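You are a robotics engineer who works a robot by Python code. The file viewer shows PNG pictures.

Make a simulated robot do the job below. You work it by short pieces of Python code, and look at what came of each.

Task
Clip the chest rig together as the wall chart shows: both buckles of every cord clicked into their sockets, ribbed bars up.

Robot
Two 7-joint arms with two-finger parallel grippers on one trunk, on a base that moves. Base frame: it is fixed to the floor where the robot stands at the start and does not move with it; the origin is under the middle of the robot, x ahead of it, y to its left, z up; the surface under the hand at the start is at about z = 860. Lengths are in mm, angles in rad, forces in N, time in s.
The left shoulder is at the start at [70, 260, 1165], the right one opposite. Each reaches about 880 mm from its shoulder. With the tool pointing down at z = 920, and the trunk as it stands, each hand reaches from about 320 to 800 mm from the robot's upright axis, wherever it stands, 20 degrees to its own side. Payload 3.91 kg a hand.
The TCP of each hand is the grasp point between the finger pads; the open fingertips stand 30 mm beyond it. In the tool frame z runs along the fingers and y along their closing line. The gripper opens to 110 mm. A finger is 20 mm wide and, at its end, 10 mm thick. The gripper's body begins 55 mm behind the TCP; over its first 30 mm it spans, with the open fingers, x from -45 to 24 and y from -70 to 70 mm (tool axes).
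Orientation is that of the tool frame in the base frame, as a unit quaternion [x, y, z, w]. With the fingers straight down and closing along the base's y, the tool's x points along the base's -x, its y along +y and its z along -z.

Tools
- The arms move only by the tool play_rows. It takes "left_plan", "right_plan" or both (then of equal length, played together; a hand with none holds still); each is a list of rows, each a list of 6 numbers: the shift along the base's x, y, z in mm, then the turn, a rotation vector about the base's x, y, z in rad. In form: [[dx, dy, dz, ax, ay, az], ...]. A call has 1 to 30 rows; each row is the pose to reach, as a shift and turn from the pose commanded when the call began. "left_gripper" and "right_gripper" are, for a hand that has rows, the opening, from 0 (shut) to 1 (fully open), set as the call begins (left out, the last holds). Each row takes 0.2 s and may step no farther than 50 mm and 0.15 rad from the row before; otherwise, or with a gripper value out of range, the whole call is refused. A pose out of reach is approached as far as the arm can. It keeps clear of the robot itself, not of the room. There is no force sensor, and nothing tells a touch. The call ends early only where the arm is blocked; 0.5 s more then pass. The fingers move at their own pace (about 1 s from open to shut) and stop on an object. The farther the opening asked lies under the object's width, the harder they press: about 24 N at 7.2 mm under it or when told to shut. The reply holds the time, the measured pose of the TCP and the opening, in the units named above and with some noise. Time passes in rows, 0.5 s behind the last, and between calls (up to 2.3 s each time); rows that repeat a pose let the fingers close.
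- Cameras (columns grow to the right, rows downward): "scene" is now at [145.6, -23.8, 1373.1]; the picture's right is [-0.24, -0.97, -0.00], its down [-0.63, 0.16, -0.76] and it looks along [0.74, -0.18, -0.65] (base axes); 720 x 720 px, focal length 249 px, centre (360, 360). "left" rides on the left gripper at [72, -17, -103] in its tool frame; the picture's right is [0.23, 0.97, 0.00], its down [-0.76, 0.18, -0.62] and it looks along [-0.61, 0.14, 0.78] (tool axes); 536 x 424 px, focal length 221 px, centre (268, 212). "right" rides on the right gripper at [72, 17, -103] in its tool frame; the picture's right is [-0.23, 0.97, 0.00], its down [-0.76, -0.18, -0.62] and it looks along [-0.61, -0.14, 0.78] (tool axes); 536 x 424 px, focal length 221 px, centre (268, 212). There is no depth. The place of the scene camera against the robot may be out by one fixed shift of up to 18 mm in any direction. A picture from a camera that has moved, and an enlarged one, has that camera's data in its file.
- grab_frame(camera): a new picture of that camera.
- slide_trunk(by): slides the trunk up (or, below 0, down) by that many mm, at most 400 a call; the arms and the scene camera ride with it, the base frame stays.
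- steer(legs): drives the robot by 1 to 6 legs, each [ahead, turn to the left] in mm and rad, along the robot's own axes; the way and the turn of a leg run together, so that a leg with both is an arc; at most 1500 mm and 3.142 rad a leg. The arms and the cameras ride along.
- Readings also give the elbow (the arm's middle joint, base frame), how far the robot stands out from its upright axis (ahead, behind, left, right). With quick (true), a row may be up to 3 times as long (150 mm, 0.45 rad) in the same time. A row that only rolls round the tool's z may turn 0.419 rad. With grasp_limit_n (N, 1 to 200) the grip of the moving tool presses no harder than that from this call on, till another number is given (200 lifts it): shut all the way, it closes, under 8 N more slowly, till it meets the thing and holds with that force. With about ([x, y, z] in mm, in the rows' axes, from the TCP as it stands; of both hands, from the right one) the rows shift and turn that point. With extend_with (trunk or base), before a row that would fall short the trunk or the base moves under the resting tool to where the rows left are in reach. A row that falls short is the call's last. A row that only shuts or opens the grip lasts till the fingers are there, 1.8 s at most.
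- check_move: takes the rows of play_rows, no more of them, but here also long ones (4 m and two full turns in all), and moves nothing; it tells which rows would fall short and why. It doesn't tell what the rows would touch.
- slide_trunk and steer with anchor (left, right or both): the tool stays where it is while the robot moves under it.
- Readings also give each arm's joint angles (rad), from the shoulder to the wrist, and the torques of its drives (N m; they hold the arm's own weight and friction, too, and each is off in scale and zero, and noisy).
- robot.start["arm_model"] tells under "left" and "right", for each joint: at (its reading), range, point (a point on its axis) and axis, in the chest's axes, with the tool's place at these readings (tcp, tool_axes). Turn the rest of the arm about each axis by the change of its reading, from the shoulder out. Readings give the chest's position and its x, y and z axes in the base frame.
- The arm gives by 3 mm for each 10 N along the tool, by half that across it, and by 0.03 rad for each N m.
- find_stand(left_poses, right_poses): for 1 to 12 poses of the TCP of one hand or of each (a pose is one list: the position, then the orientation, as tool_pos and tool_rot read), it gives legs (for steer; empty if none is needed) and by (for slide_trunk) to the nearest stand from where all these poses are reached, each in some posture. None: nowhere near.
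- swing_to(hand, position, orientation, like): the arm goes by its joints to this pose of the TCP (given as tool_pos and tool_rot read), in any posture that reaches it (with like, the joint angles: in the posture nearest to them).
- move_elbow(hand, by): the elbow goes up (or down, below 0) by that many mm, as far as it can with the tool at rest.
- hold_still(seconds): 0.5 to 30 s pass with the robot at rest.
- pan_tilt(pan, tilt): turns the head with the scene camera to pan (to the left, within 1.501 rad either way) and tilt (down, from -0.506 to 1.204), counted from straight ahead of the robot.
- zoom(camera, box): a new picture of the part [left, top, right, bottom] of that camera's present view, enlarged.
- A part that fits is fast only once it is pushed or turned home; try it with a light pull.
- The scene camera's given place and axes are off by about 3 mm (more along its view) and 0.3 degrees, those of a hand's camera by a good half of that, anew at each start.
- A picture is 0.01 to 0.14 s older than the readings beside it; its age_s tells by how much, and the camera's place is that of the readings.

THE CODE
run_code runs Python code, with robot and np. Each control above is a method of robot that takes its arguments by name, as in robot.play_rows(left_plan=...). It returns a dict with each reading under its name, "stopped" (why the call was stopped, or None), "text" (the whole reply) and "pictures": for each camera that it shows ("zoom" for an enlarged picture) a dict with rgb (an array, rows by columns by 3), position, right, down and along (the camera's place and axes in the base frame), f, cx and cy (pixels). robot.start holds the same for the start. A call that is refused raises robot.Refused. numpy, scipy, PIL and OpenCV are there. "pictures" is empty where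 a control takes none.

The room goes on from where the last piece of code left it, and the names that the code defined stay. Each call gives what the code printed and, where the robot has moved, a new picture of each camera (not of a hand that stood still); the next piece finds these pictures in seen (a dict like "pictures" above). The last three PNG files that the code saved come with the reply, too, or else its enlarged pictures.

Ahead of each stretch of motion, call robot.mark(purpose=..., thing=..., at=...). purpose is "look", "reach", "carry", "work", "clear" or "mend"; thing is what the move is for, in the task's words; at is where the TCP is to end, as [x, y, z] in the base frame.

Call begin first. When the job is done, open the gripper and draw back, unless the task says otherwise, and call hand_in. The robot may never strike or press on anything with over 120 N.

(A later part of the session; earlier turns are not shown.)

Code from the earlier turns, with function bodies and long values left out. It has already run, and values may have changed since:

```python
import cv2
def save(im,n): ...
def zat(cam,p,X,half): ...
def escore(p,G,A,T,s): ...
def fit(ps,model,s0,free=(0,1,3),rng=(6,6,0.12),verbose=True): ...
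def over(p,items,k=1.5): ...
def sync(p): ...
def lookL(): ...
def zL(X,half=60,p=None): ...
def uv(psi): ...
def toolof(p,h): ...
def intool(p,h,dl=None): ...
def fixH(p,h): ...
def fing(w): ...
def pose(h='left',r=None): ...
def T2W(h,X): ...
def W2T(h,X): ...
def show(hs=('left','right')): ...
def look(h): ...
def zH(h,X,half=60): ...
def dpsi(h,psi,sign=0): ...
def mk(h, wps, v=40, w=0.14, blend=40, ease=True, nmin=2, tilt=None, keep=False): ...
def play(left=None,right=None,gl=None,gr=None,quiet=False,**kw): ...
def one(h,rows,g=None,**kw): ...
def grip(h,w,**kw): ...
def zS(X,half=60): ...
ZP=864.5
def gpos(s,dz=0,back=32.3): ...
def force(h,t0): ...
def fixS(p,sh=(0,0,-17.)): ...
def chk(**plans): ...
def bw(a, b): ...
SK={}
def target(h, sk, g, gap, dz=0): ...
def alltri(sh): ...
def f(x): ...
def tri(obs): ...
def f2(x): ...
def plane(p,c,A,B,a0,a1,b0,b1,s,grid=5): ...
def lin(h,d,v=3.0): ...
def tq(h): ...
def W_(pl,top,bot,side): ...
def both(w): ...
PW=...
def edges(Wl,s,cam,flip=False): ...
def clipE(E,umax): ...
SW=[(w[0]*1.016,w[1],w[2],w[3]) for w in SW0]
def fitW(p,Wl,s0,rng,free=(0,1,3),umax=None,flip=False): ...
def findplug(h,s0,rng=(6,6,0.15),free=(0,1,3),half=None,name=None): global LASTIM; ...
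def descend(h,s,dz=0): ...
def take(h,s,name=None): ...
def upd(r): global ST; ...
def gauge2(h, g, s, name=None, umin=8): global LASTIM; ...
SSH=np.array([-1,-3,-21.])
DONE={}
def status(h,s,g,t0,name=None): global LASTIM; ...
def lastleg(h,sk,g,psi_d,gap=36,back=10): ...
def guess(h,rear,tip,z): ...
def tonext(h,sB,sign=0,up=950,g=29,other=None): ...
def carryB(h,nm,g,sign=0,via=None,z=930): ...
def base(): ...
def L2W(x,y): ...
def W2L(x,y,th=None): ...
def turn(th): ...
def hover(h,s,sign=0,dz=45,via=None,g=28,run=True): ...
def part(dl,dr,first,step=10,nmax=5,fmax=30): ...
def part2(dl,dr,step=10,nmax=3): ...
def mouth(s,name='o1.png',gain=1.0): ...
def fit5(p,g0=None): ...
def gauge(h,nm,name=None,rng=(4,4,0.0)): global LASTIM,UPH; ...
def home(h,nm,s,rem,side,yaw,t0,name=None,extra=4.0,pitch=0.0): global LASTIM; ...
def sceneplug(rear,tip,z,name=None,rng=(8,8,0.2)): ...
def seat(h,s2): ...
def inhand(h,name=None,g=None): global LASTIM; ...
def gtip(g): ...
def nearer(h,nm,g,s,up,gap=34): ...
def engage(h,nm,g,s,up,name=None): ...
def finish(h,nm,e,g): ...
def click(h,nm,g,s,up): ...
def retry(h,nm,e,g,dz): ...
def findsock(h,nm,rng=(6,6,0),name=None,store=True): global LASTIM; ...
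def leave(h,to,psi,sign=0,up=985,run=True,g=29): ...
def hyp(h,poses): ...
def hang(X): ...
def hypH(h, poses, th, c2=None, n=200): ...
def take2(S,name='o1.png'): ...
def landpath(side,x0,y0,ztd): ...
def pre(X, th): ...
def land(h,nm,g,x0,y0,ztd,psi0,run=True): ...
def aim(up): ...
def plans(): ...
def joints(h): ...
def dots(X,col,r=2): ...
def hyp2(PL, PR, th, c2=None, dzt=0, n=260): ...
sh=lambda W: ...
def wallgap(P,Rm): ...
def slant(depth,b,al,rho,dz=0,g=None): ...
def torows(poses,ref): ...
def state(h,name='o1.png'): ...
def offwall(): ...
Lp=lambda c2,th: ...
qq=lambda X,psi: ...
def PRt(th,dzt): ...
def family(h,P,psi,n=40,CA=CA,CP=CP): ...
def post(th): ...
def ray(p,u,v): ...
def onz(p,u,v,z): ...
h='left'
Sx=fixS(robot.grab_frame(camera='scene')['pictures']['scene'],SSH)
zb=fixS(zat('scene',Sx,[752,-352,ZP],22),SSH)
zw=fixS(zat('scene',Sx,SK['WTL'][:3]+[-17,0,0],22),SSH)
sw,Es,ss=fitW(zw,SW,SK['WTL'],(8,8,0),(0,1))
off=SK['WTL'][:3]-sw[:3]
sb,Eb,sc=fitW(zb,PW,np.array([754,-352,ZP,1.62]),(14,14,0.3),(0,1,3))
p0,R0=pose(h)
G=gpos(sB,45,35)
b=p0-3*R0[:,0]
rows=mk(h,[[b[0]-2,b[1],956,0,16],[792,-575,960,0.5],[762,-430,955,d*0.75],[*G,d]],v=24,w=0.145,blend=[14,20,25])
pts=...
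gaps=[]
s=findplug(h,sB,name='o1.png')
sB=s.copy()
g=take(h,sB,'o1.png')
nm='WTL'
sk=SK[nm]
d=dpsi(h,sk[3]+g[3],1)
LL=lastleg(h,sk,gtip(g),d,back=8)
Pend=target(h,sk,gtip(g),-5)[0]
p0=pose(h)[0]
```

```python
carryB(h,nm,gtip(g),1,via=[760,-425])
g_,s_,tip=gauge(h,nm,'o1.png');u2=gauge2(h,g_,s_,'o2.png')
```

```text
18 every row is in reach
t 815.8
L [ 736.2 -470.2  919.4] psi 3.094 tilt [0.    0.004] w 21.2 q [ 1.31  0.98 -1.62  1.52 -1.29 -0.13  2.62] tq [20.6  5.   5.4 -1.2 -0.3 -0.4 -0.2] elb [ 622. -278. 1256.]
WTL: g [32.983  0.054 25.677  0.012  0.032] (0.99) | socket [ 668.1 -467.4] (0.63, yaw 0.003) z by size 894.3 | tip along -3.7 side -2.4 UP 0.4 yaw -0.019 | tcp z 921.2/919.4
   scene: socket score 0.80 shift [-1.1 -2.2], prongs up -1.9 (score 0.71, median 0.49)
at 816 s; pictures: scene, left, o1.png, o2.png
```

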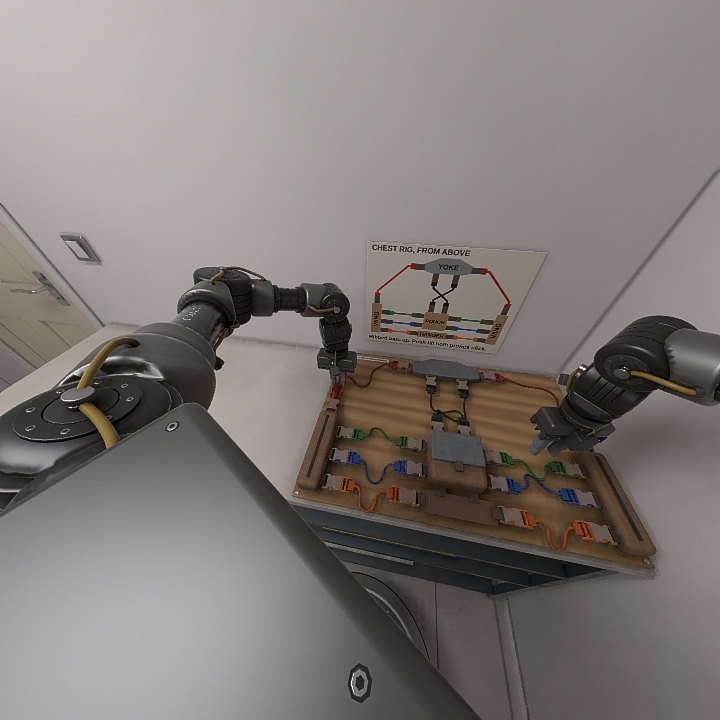

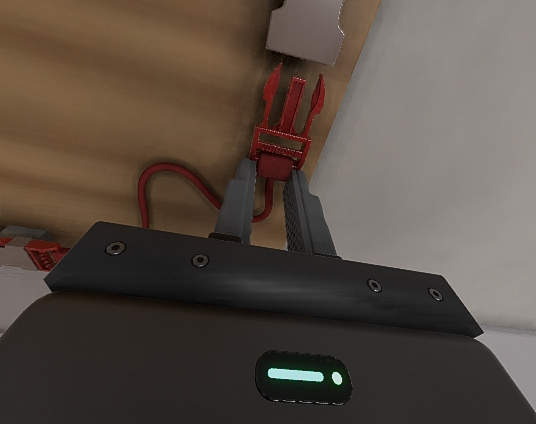

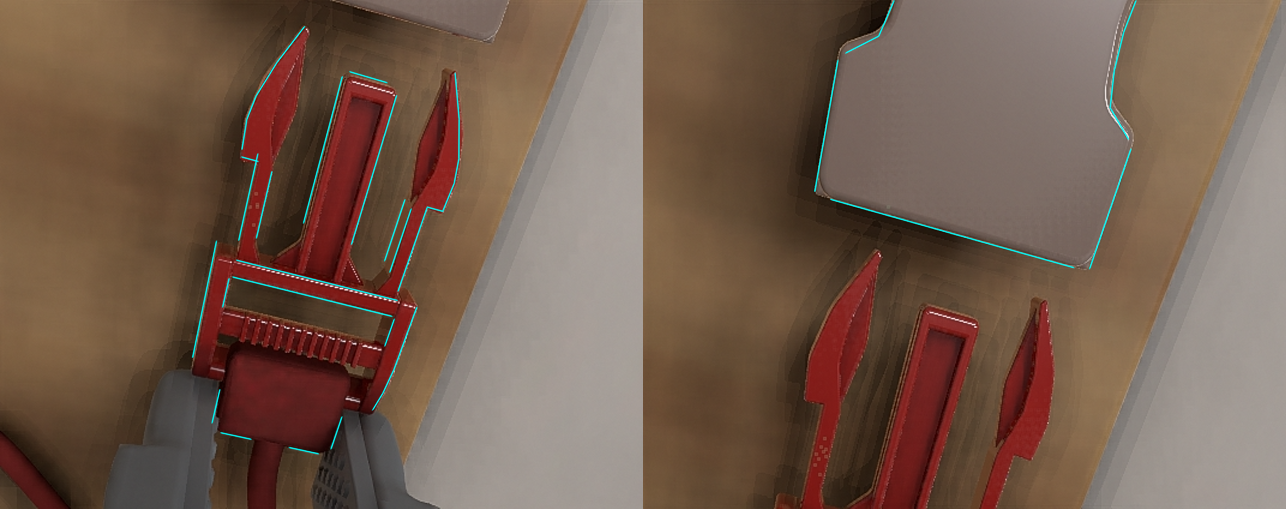

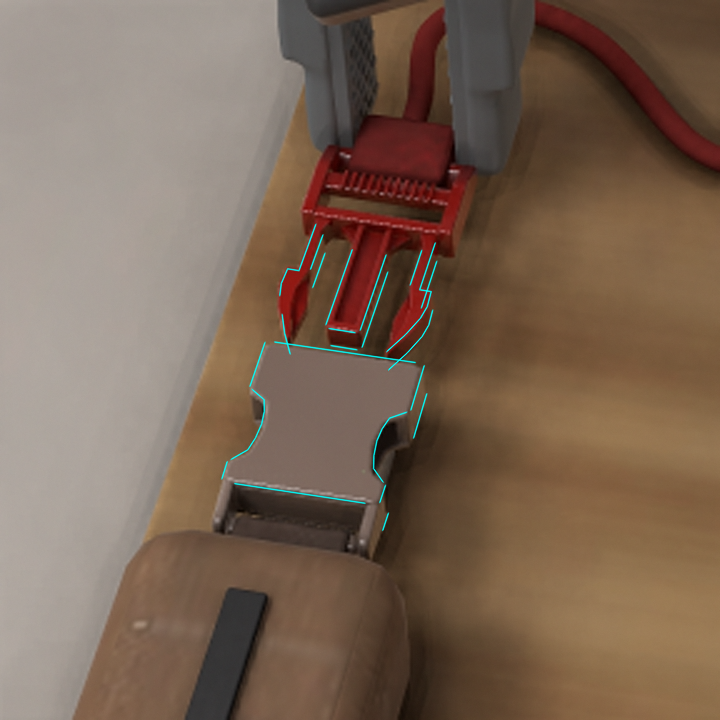

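```python
Z=[];res=[]
for i in range(8): look(h);Z.append(pose(h)[0][2])
print(np.round(Z,1),np.mean(Z))
for i in range(3):
    g_,s_,tip=gauge(h,nm);a=UPH;u2=gauge2(h,g_,s_);res.append([a,u2[0],*g_,*s_[:2]])
print(np.round(res,2))
```

```text
[921.2 921.2 921.2 921.2 921.2 921.2 921.2 921.2] 921.22
WTL: g [32.978  0.059 25.698  0.013  0.031] (1.00) | socket [ 668.1 -467.4] (0.64, yaw 0.003) z by size 894.2 | tip along -3.7 side -2.4 UP 0.4 yaw -0.019 | tcp z 921.2/919.4
   scene: socket score 0.80 shift [-1.1 -2.2], prongs up -1.8 (score 0.71, median 0.49)
WTL: g [32.998  0.044 25.634  0.012  0.031] (1.00) | socket [ 668.1 -467.4] (0.64, yaw 0.003) z by size 894.2 | tip along -3.6 side -2.4 UP 0.4 yaw -0.019 | tcp z 921.2/919.4
   scene: socket score 0.80 shift [-1.1 -2.2], prongs up -1.8 (score 0.71, median 0.49)
WTL: g [32.979  0.062 25.703  0.013  0.031] (1.00) | socket [ 668.1 -467.4] (0.63, yaw 0.003) z by size 894.2 | tip along -3.7 side -2.4 UP 0.4 yaw -0.019 | tcp z 921.2/919.4
   scene: socket score 0.80 shift [-1.1 -2.2], prongs up -1.9 (score 0.71, median 0.48)
[[   0.42   -1.8    32.98    0.06   25.7     0.01    0.03  668.12 -467.43]
 [   0.44   -1.84   33.      0.04   25.63    0.01    0.03  668.11 -467.42]
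 [   0.4    -1.91   32.98    0.06   25.7     0.01    0.03  668.11 -467.42]]
at 816 s; pictures: 1659_zoom.png, 1660_zoom.png, 1662_zoom.png
```

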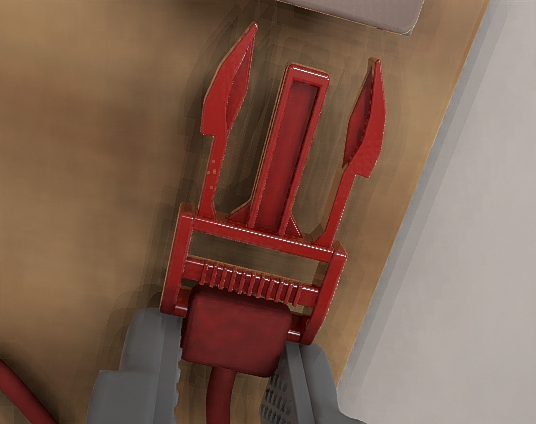

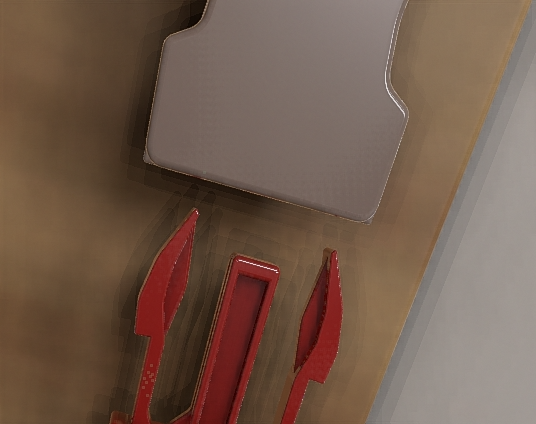

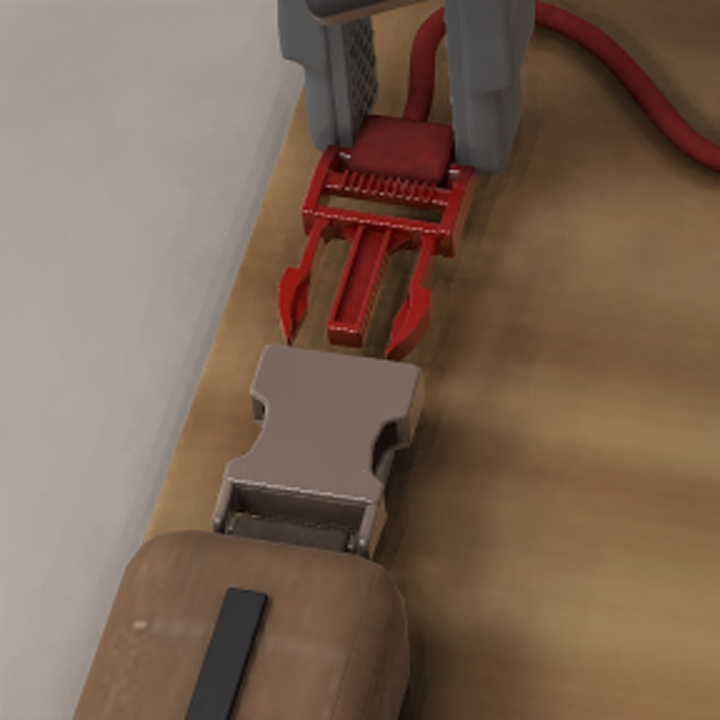

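```python
e=click(h,nm,g_,s_,-1.0)
```

```text
left to go 31.1 side 0.1 yaw -0.002 force along 7.6 up 0.1 tcp z 920.9/922.2
BLOCKED
WTL: g [32.758  0.15  25.416  0.016  0.013] (0.95) | socket [ 668.1 -468.2] (0.69, yaw 0.023) z by size 893.1 | tip along -0.0 side 0.2 UP 1.9 yaw 0.000 | tcp z 920.9/922.2
   scene: socket score 0.82 shift [-1.  -2.7], prongs up 1.5 (score 0.61, median 0.49)
at 817 s; pictures: scene, left, o1.png, o2.png, o3.png
```

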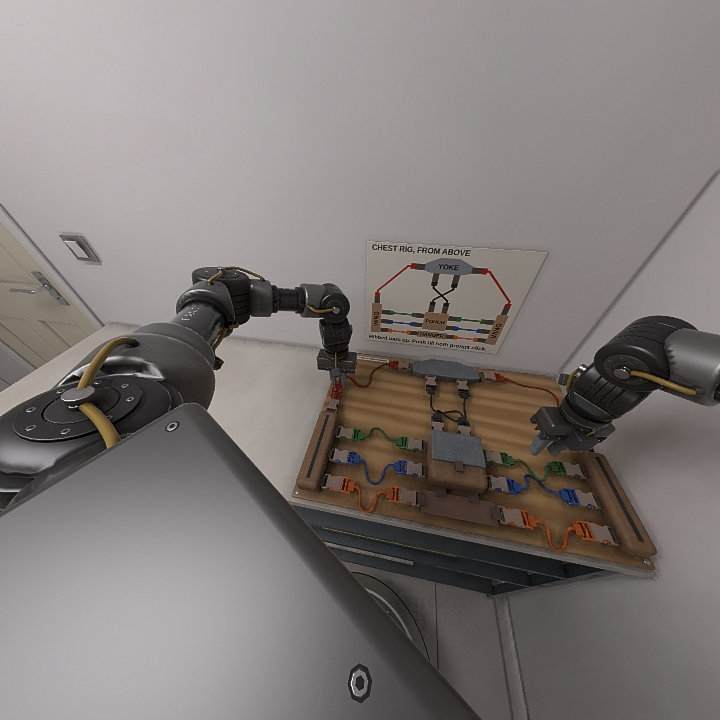

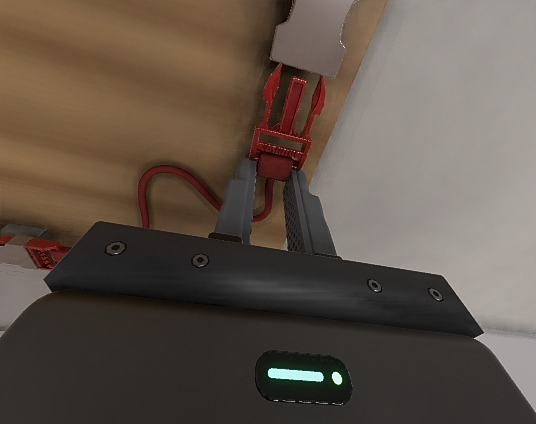

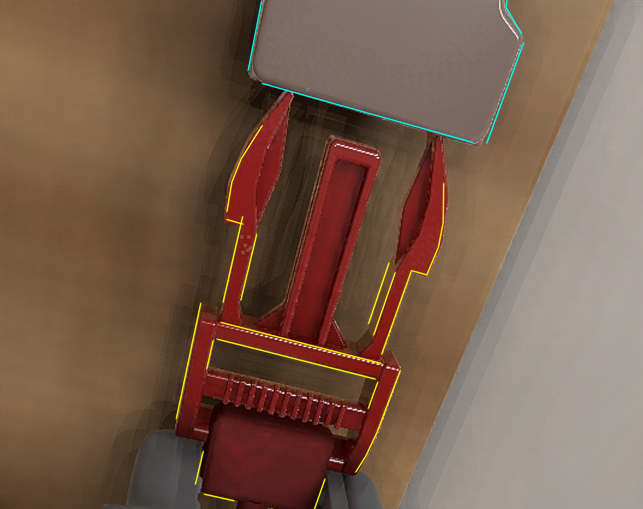

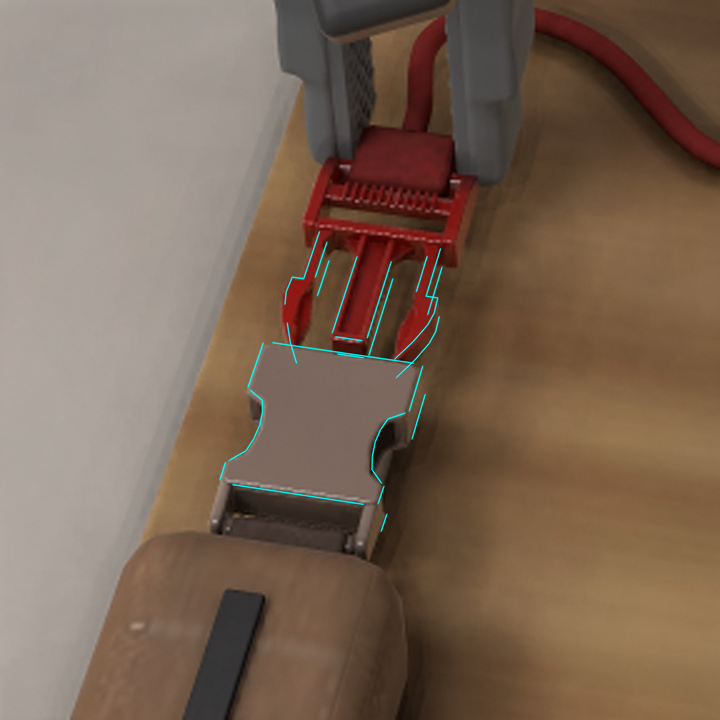

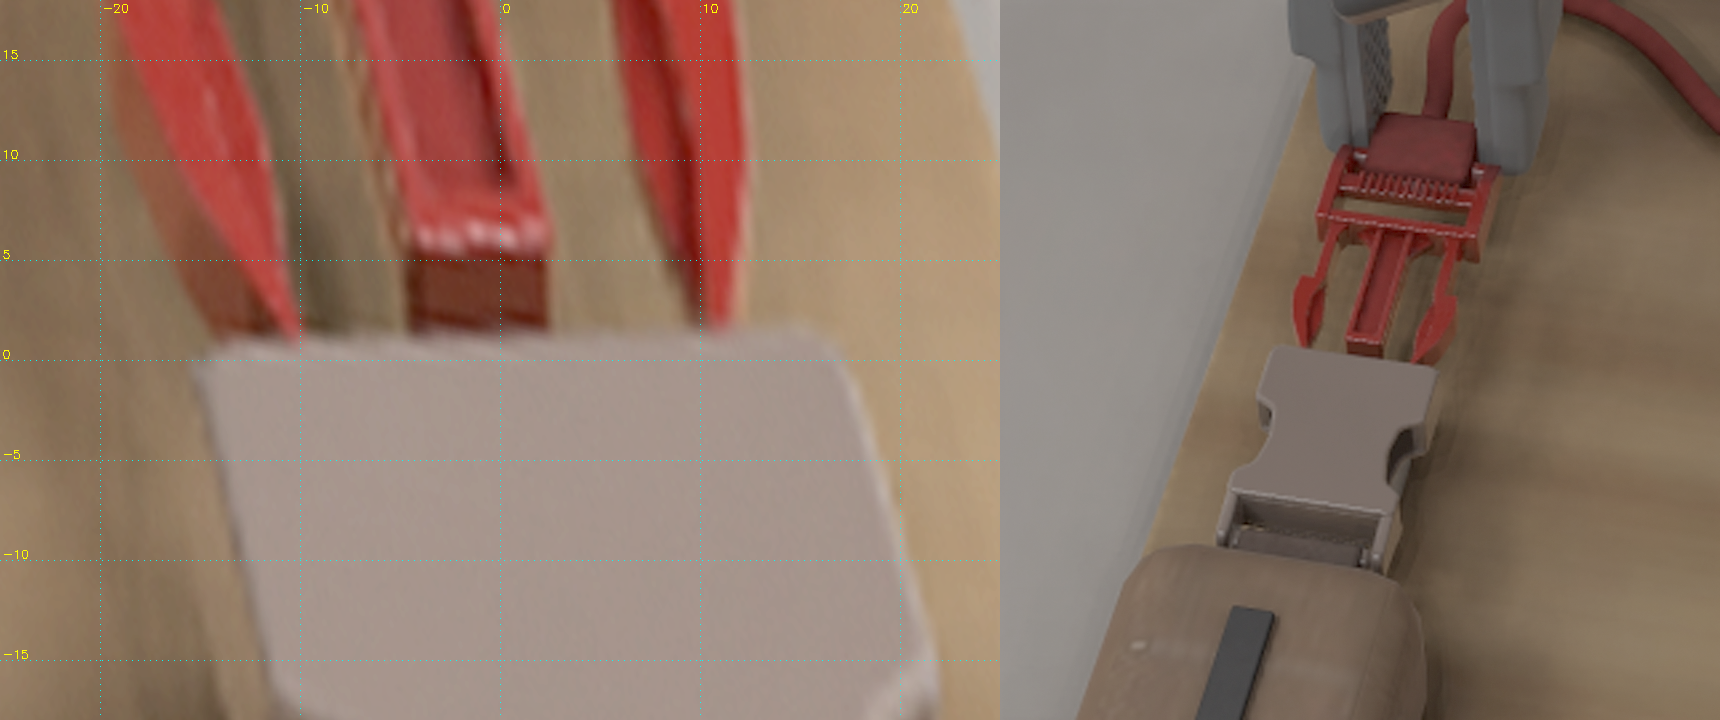

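```python
e=retry(h,nm,e,g_,-1.7)
```

```text
left to go 27.2 side 0.7 yaw -0.020 force along 0.1 up 0.7 tcp z 919.3/920.4
   WTL: press 6.5 N, pull -6.7 N, came back 0.4 mm; tcp z 918.1
at 821 s; pictures: scene, left, o1.png
```

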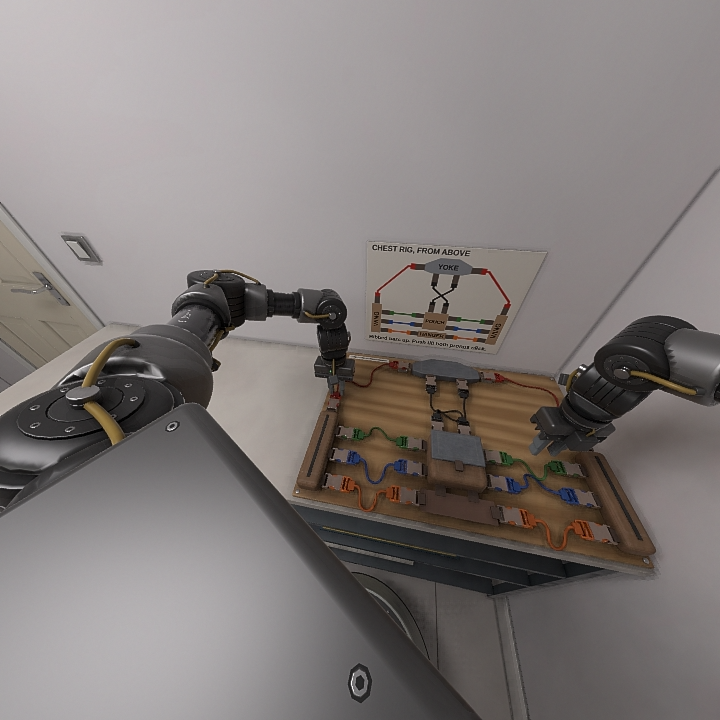

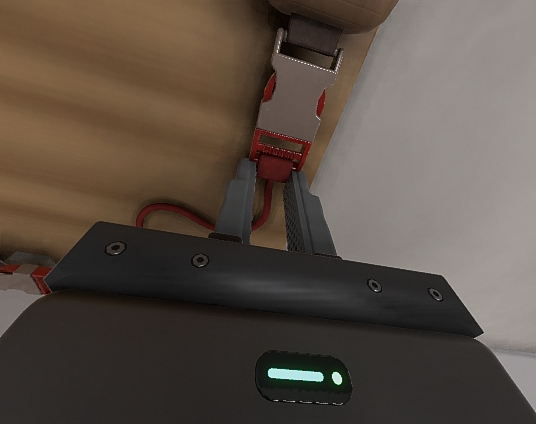

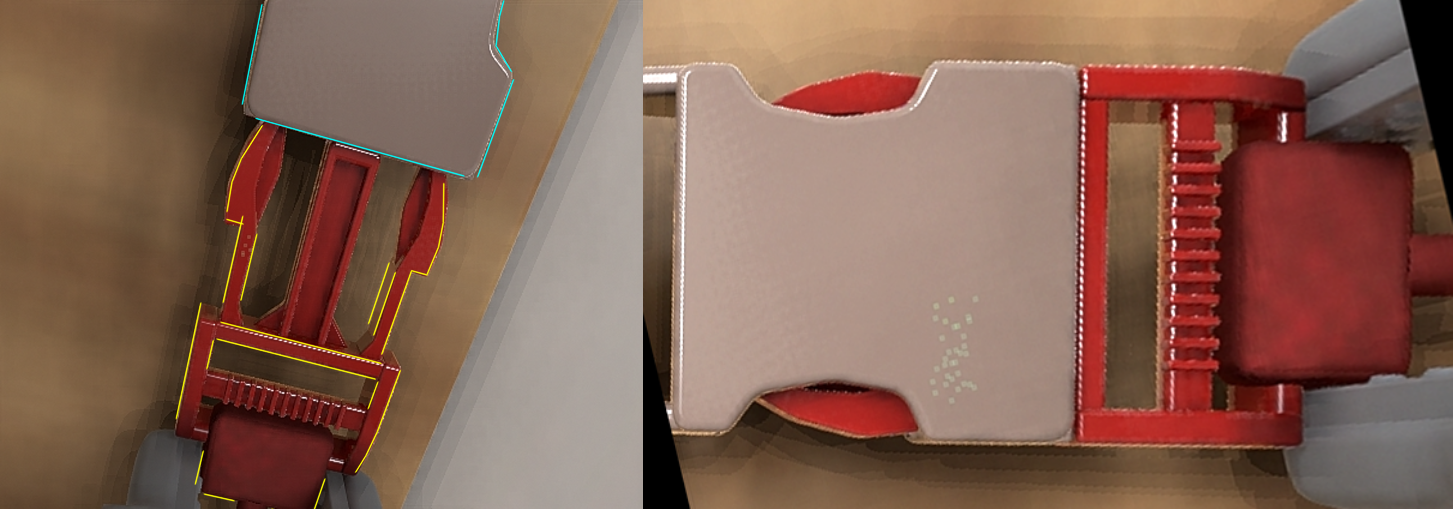

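```python
to=[660,-330,1060]
robot.mark(purpose='clear',thing='chest rig, all buckles clicked in',at=to)
grip(h,29,quiet=True);look(h);look('right');p0,R0=pose(h);b=p0-3*R0[:,0]
rowsL=mk(h,[[b[0],b[1],975,0,18],[*to,-0.9]],v=30,blend=22,w=0.14)
pr=pose('right')[0]
for up in (80,60,45,30):
    rowsR=mk('right',[[pr[0]+10,pr[1]+10,pr[2]+up,0]],v=8)
    if chk(left=rowsL,right=rowsR):break
k=next(i for i,r_ in enumerate(rowsL) if r_[0][2]>40)+1;print(k,len(rowsL),len(rowsR),up)
```

```text
13 every row is in reach
4 12 13 80
at 822 s; pictures: scene, left
```

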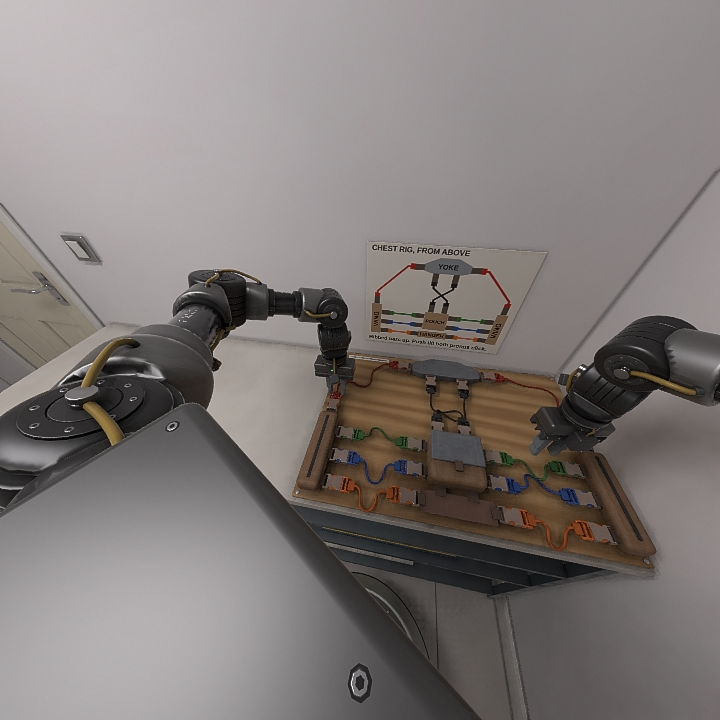

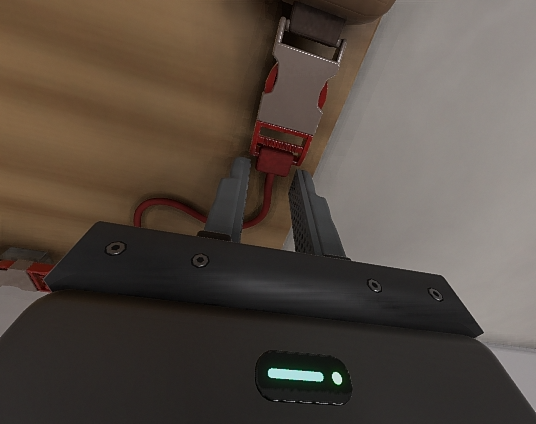

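```python
play(rowsL,rowsR,110,110);look('left');look('right')
Sx=fixS(robot.grab_frame(camera='scene')['pictures']['scene'],SSH)
print(list(SK.keys()))
tiles=[]
for k_,s_ in SK.items():
    c=s_[:3]+2*uv(s_[3])[0]
    p=zat('scene',Sx,c,20);im=cv2.resize(p['rgb'],(360,360),interpolation=cv2.INTER_AREA);im=(255*(im/255.)**0.75).astype(np.uint8)
    cv2.putText(im,k_,(5,22),0,.7,(255,255,0),2);tiles.append(im)
while len(tiles)%4:tiles.append(np.zeros_like(tiles[0]))
G_=[np.hstack(tiles[i:i+4]) for i in range(0,len(tiles),4)]
save(np.vstack(G_[:3]),'o1.png');save(np.vstack(G_[3:]),'o2.png')
save(robot.zoom(camera='scene',box=[285,230,665,610])['pictures']['zoom']['rgb'],'o3.png')
```

```text
t 825.7
L [ 661.3 -333.4 1058.7] psi 2.230 tilt [ 0.002 -0.005] w 110.1 q [ 2.09  1.43 -2.16  2.04 -1.47  0.03  1.81] tq [13.3 -8.4  5.3 -2.4 -0.3 -0.4 -0.2] elb [ 535. -133. 1349.]
R [ 531.3 -958.  1100.3] psi 0.088 tilt [0. 0.] w 109.6 q [ 1.86  0.06 -1.99  1.34 -1.24  0.38 -0.94] tq [23.1  1.1  6.2 -1.9  0.1  0.  -0.1] elb [  309. -1039.  1420.]
['WL1', 'PL1', 'WL2', 'PL2', 'WL3', 'PL3', 'WTL', 'PTL', 'YBL', 'YSL', 'WR1', 'PR1', 'WR2', 'PR2', 'WR3', 'PR3', 'WTR', 'PTR', 'YBR', 'YSR']
at 826 s; pictures: scene, right, left, o1.png, o2.png, o3.png
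```

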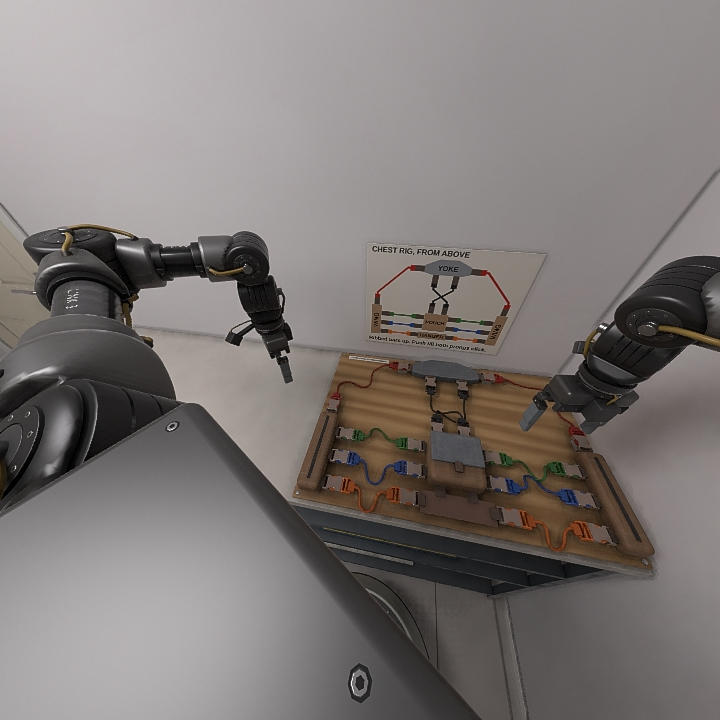

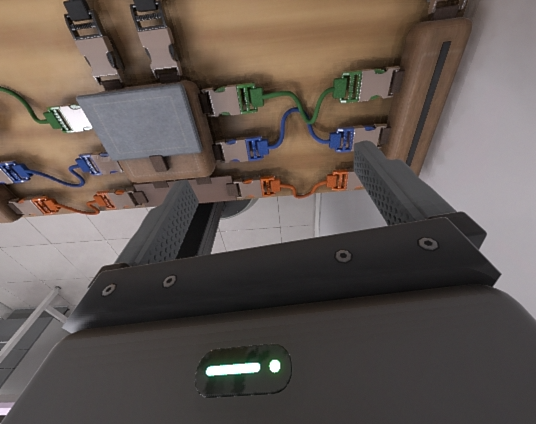

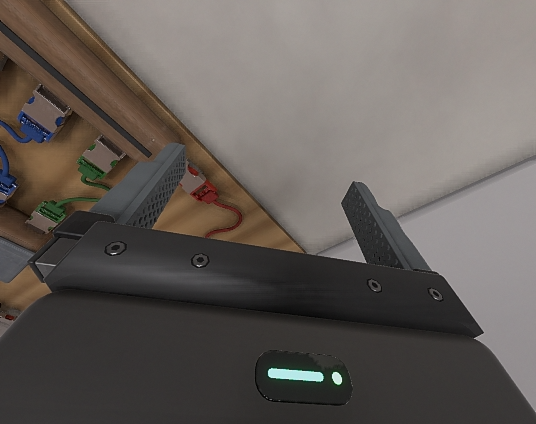

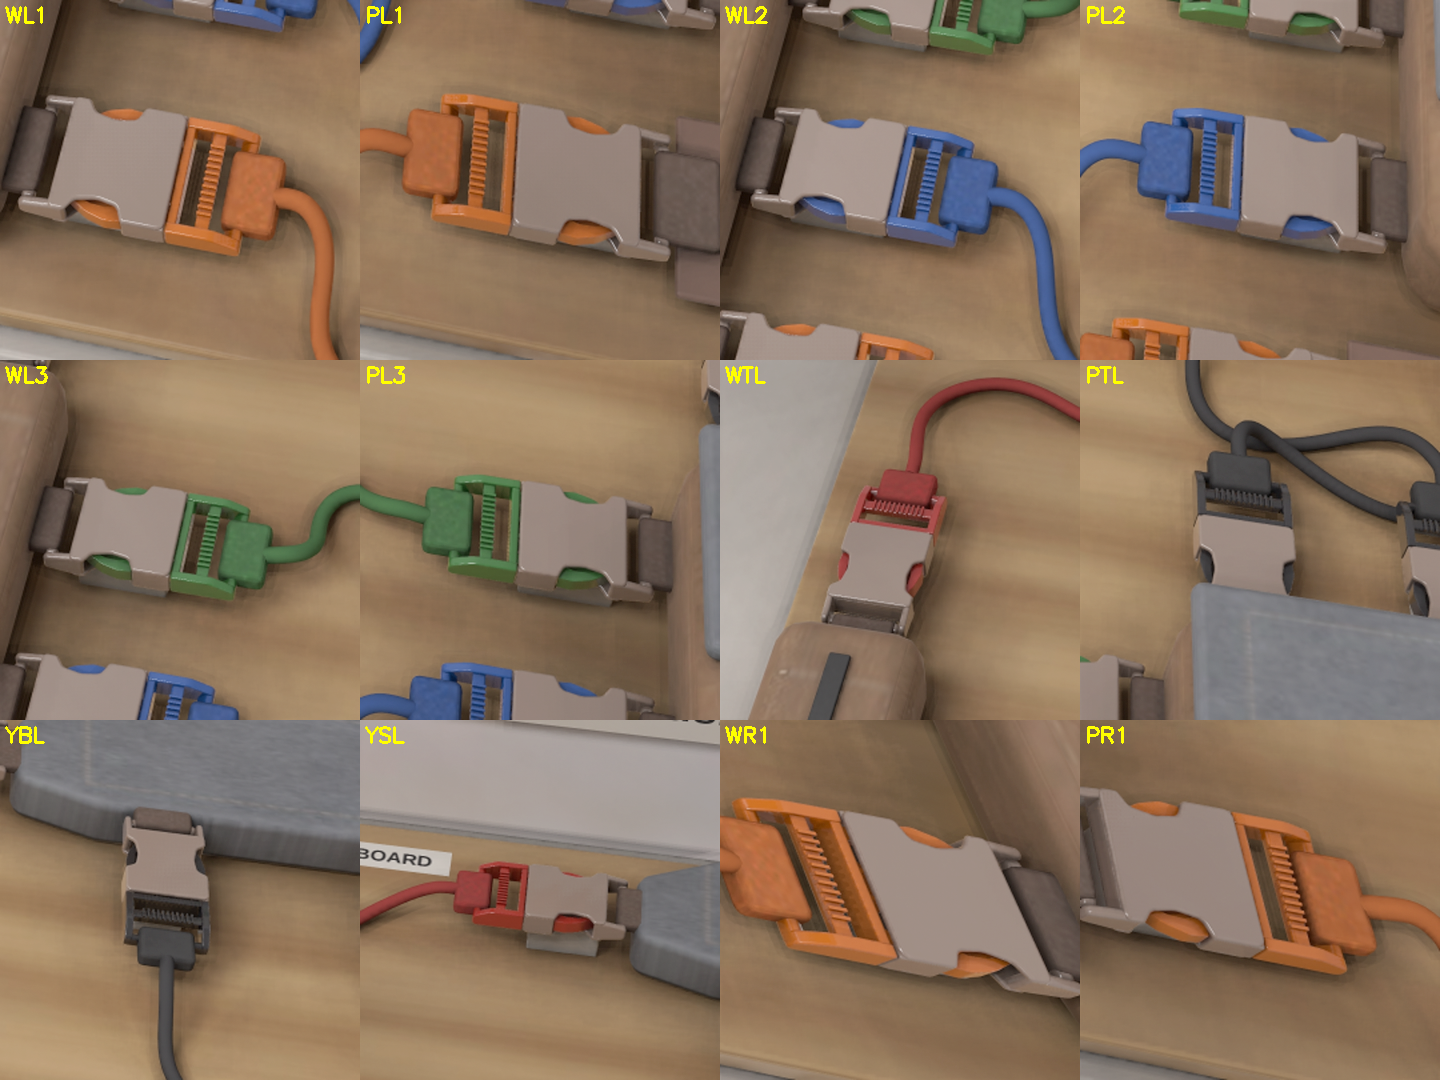

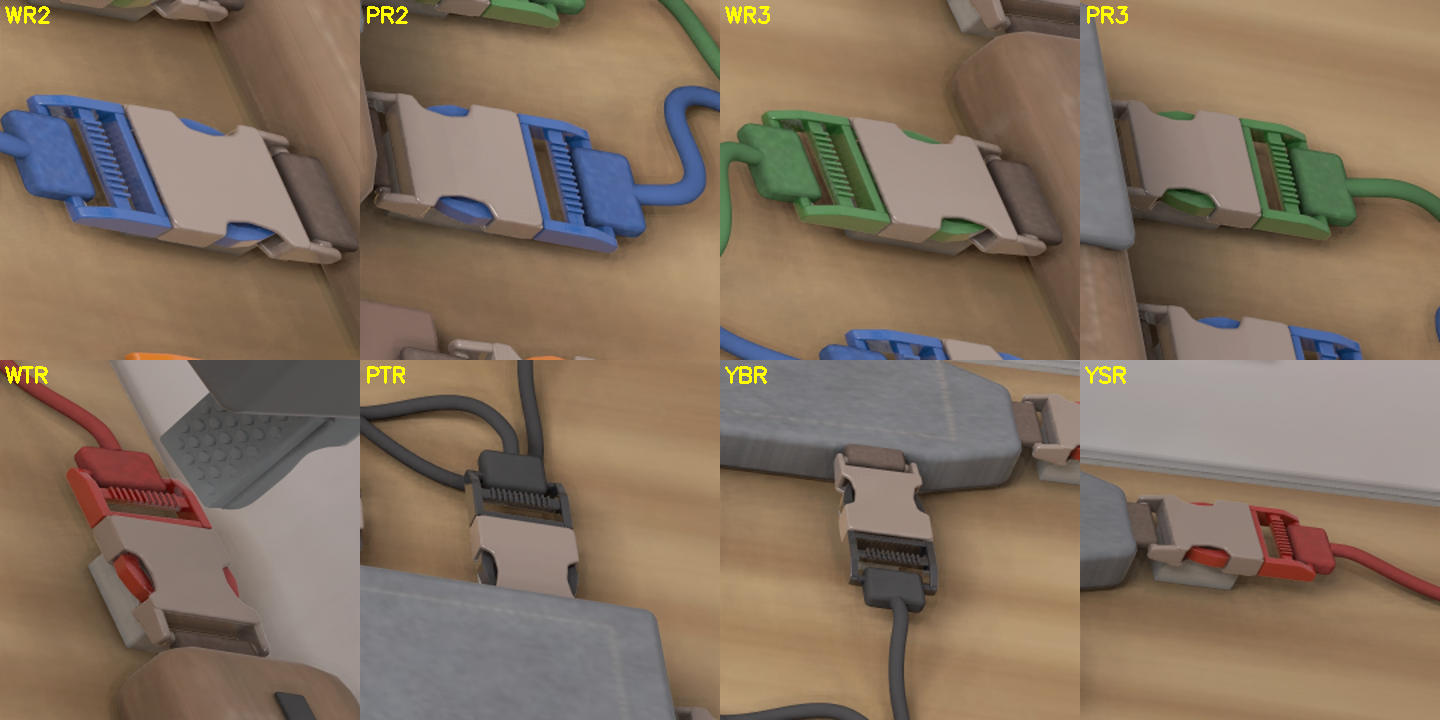

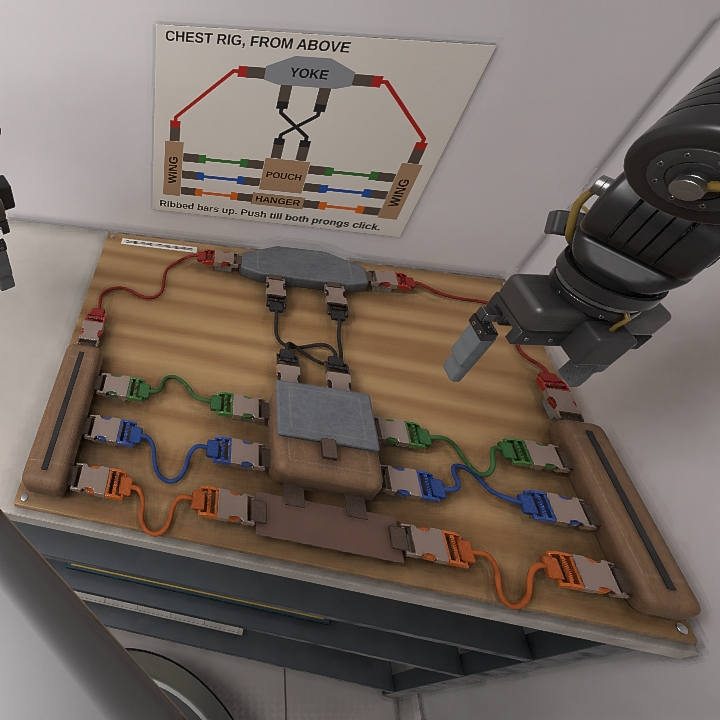

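```python
save(robot.zoom(camera='scene',box=[412,368,484,440])['pictures']['zoom']['rgb'],'o1.png')
```

```text
at 826 s; pictures: o1.png
```

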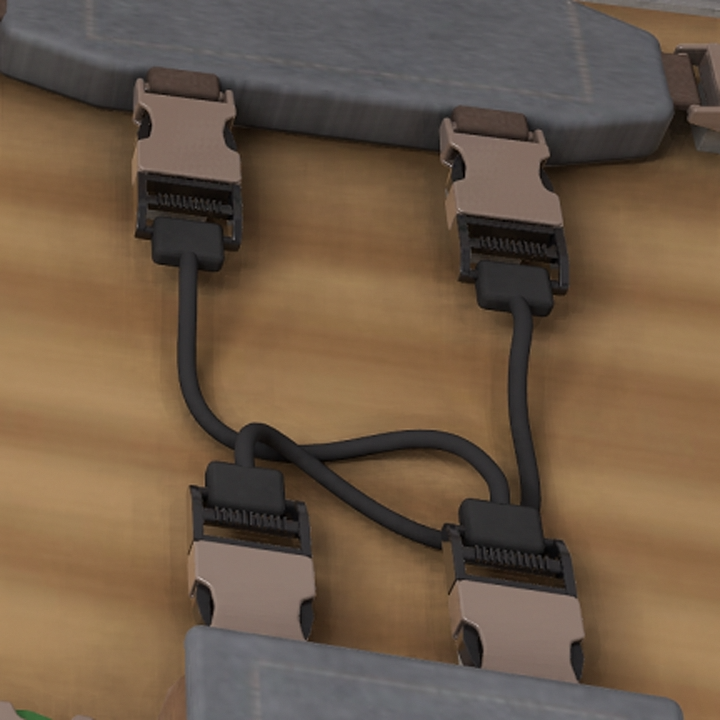

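```python
ims=[]
for k_ in('YBL','YBR'):
    s_=SK[k_];p=zat('scene',Sx,s_[:3]+14*uv(s_[3])[0],9);ims.append((255*(p['rgb']/255.)**0.7).astype(np.uint8))
save(np.hstack(ims),'o1.png')
print(type(DONE['YBR']))
a=DONE['YBR'];b=DONE['YBL']
save(np.hstack([b,a]) if isinstance(a,np.ndarray) else a[0],'o2.png')
```

```text
<class 'numpy.ndarray'>
at 826 s; pictures: o1.png, o2.png
```

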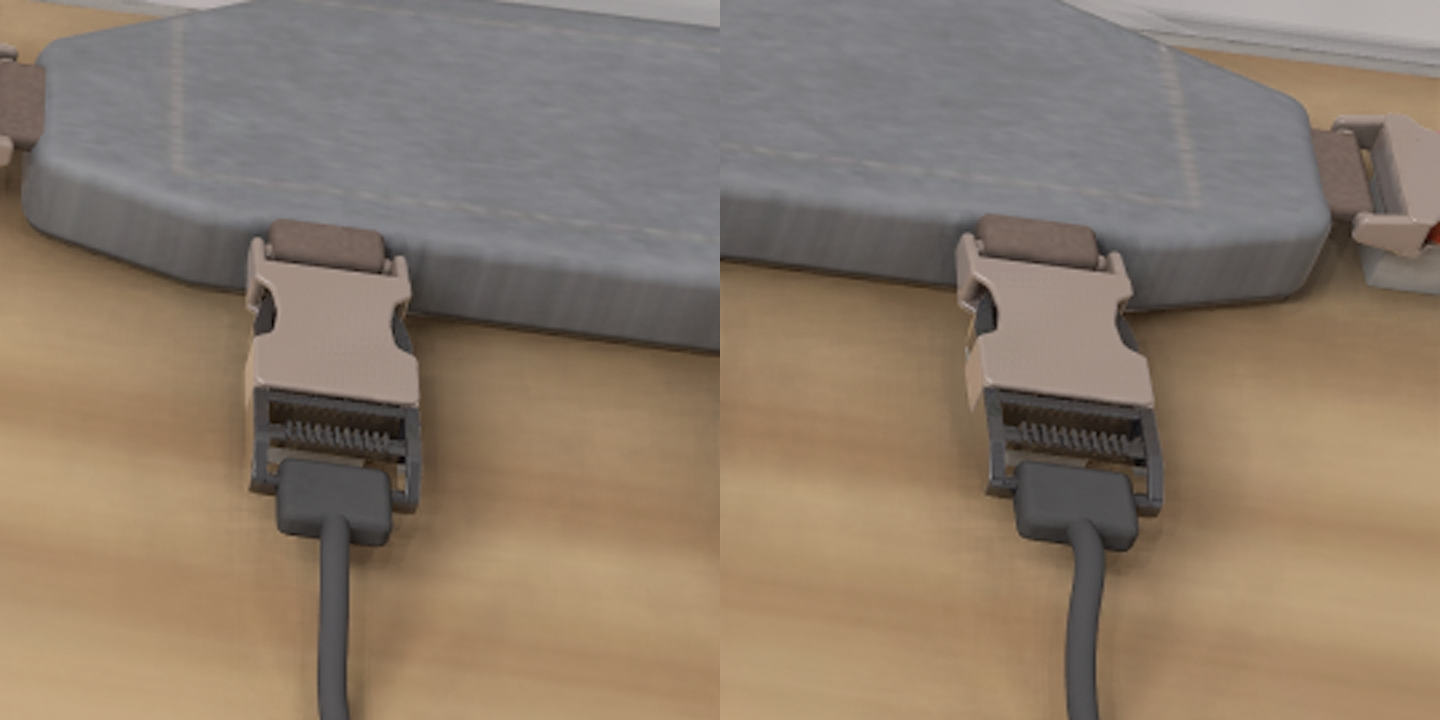

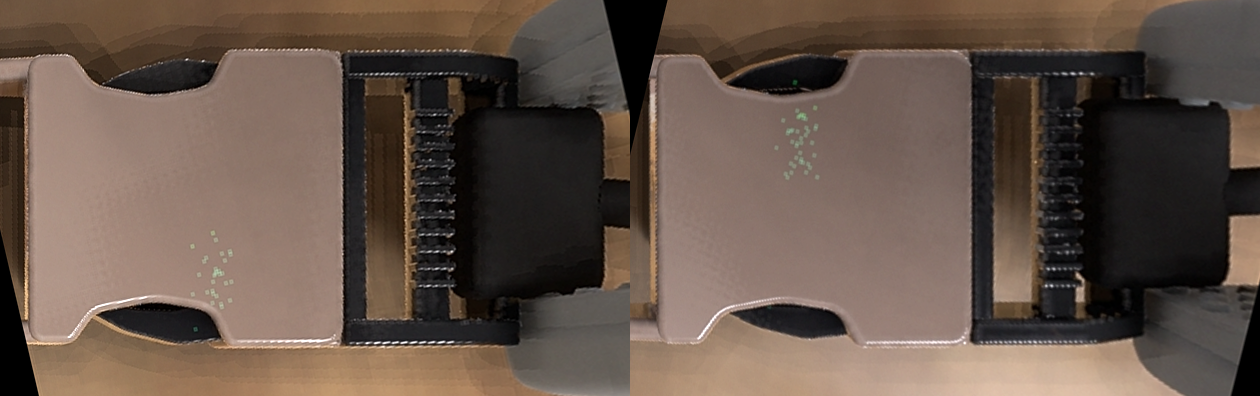

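Request:
hand_in()

```text
Handed in.
```

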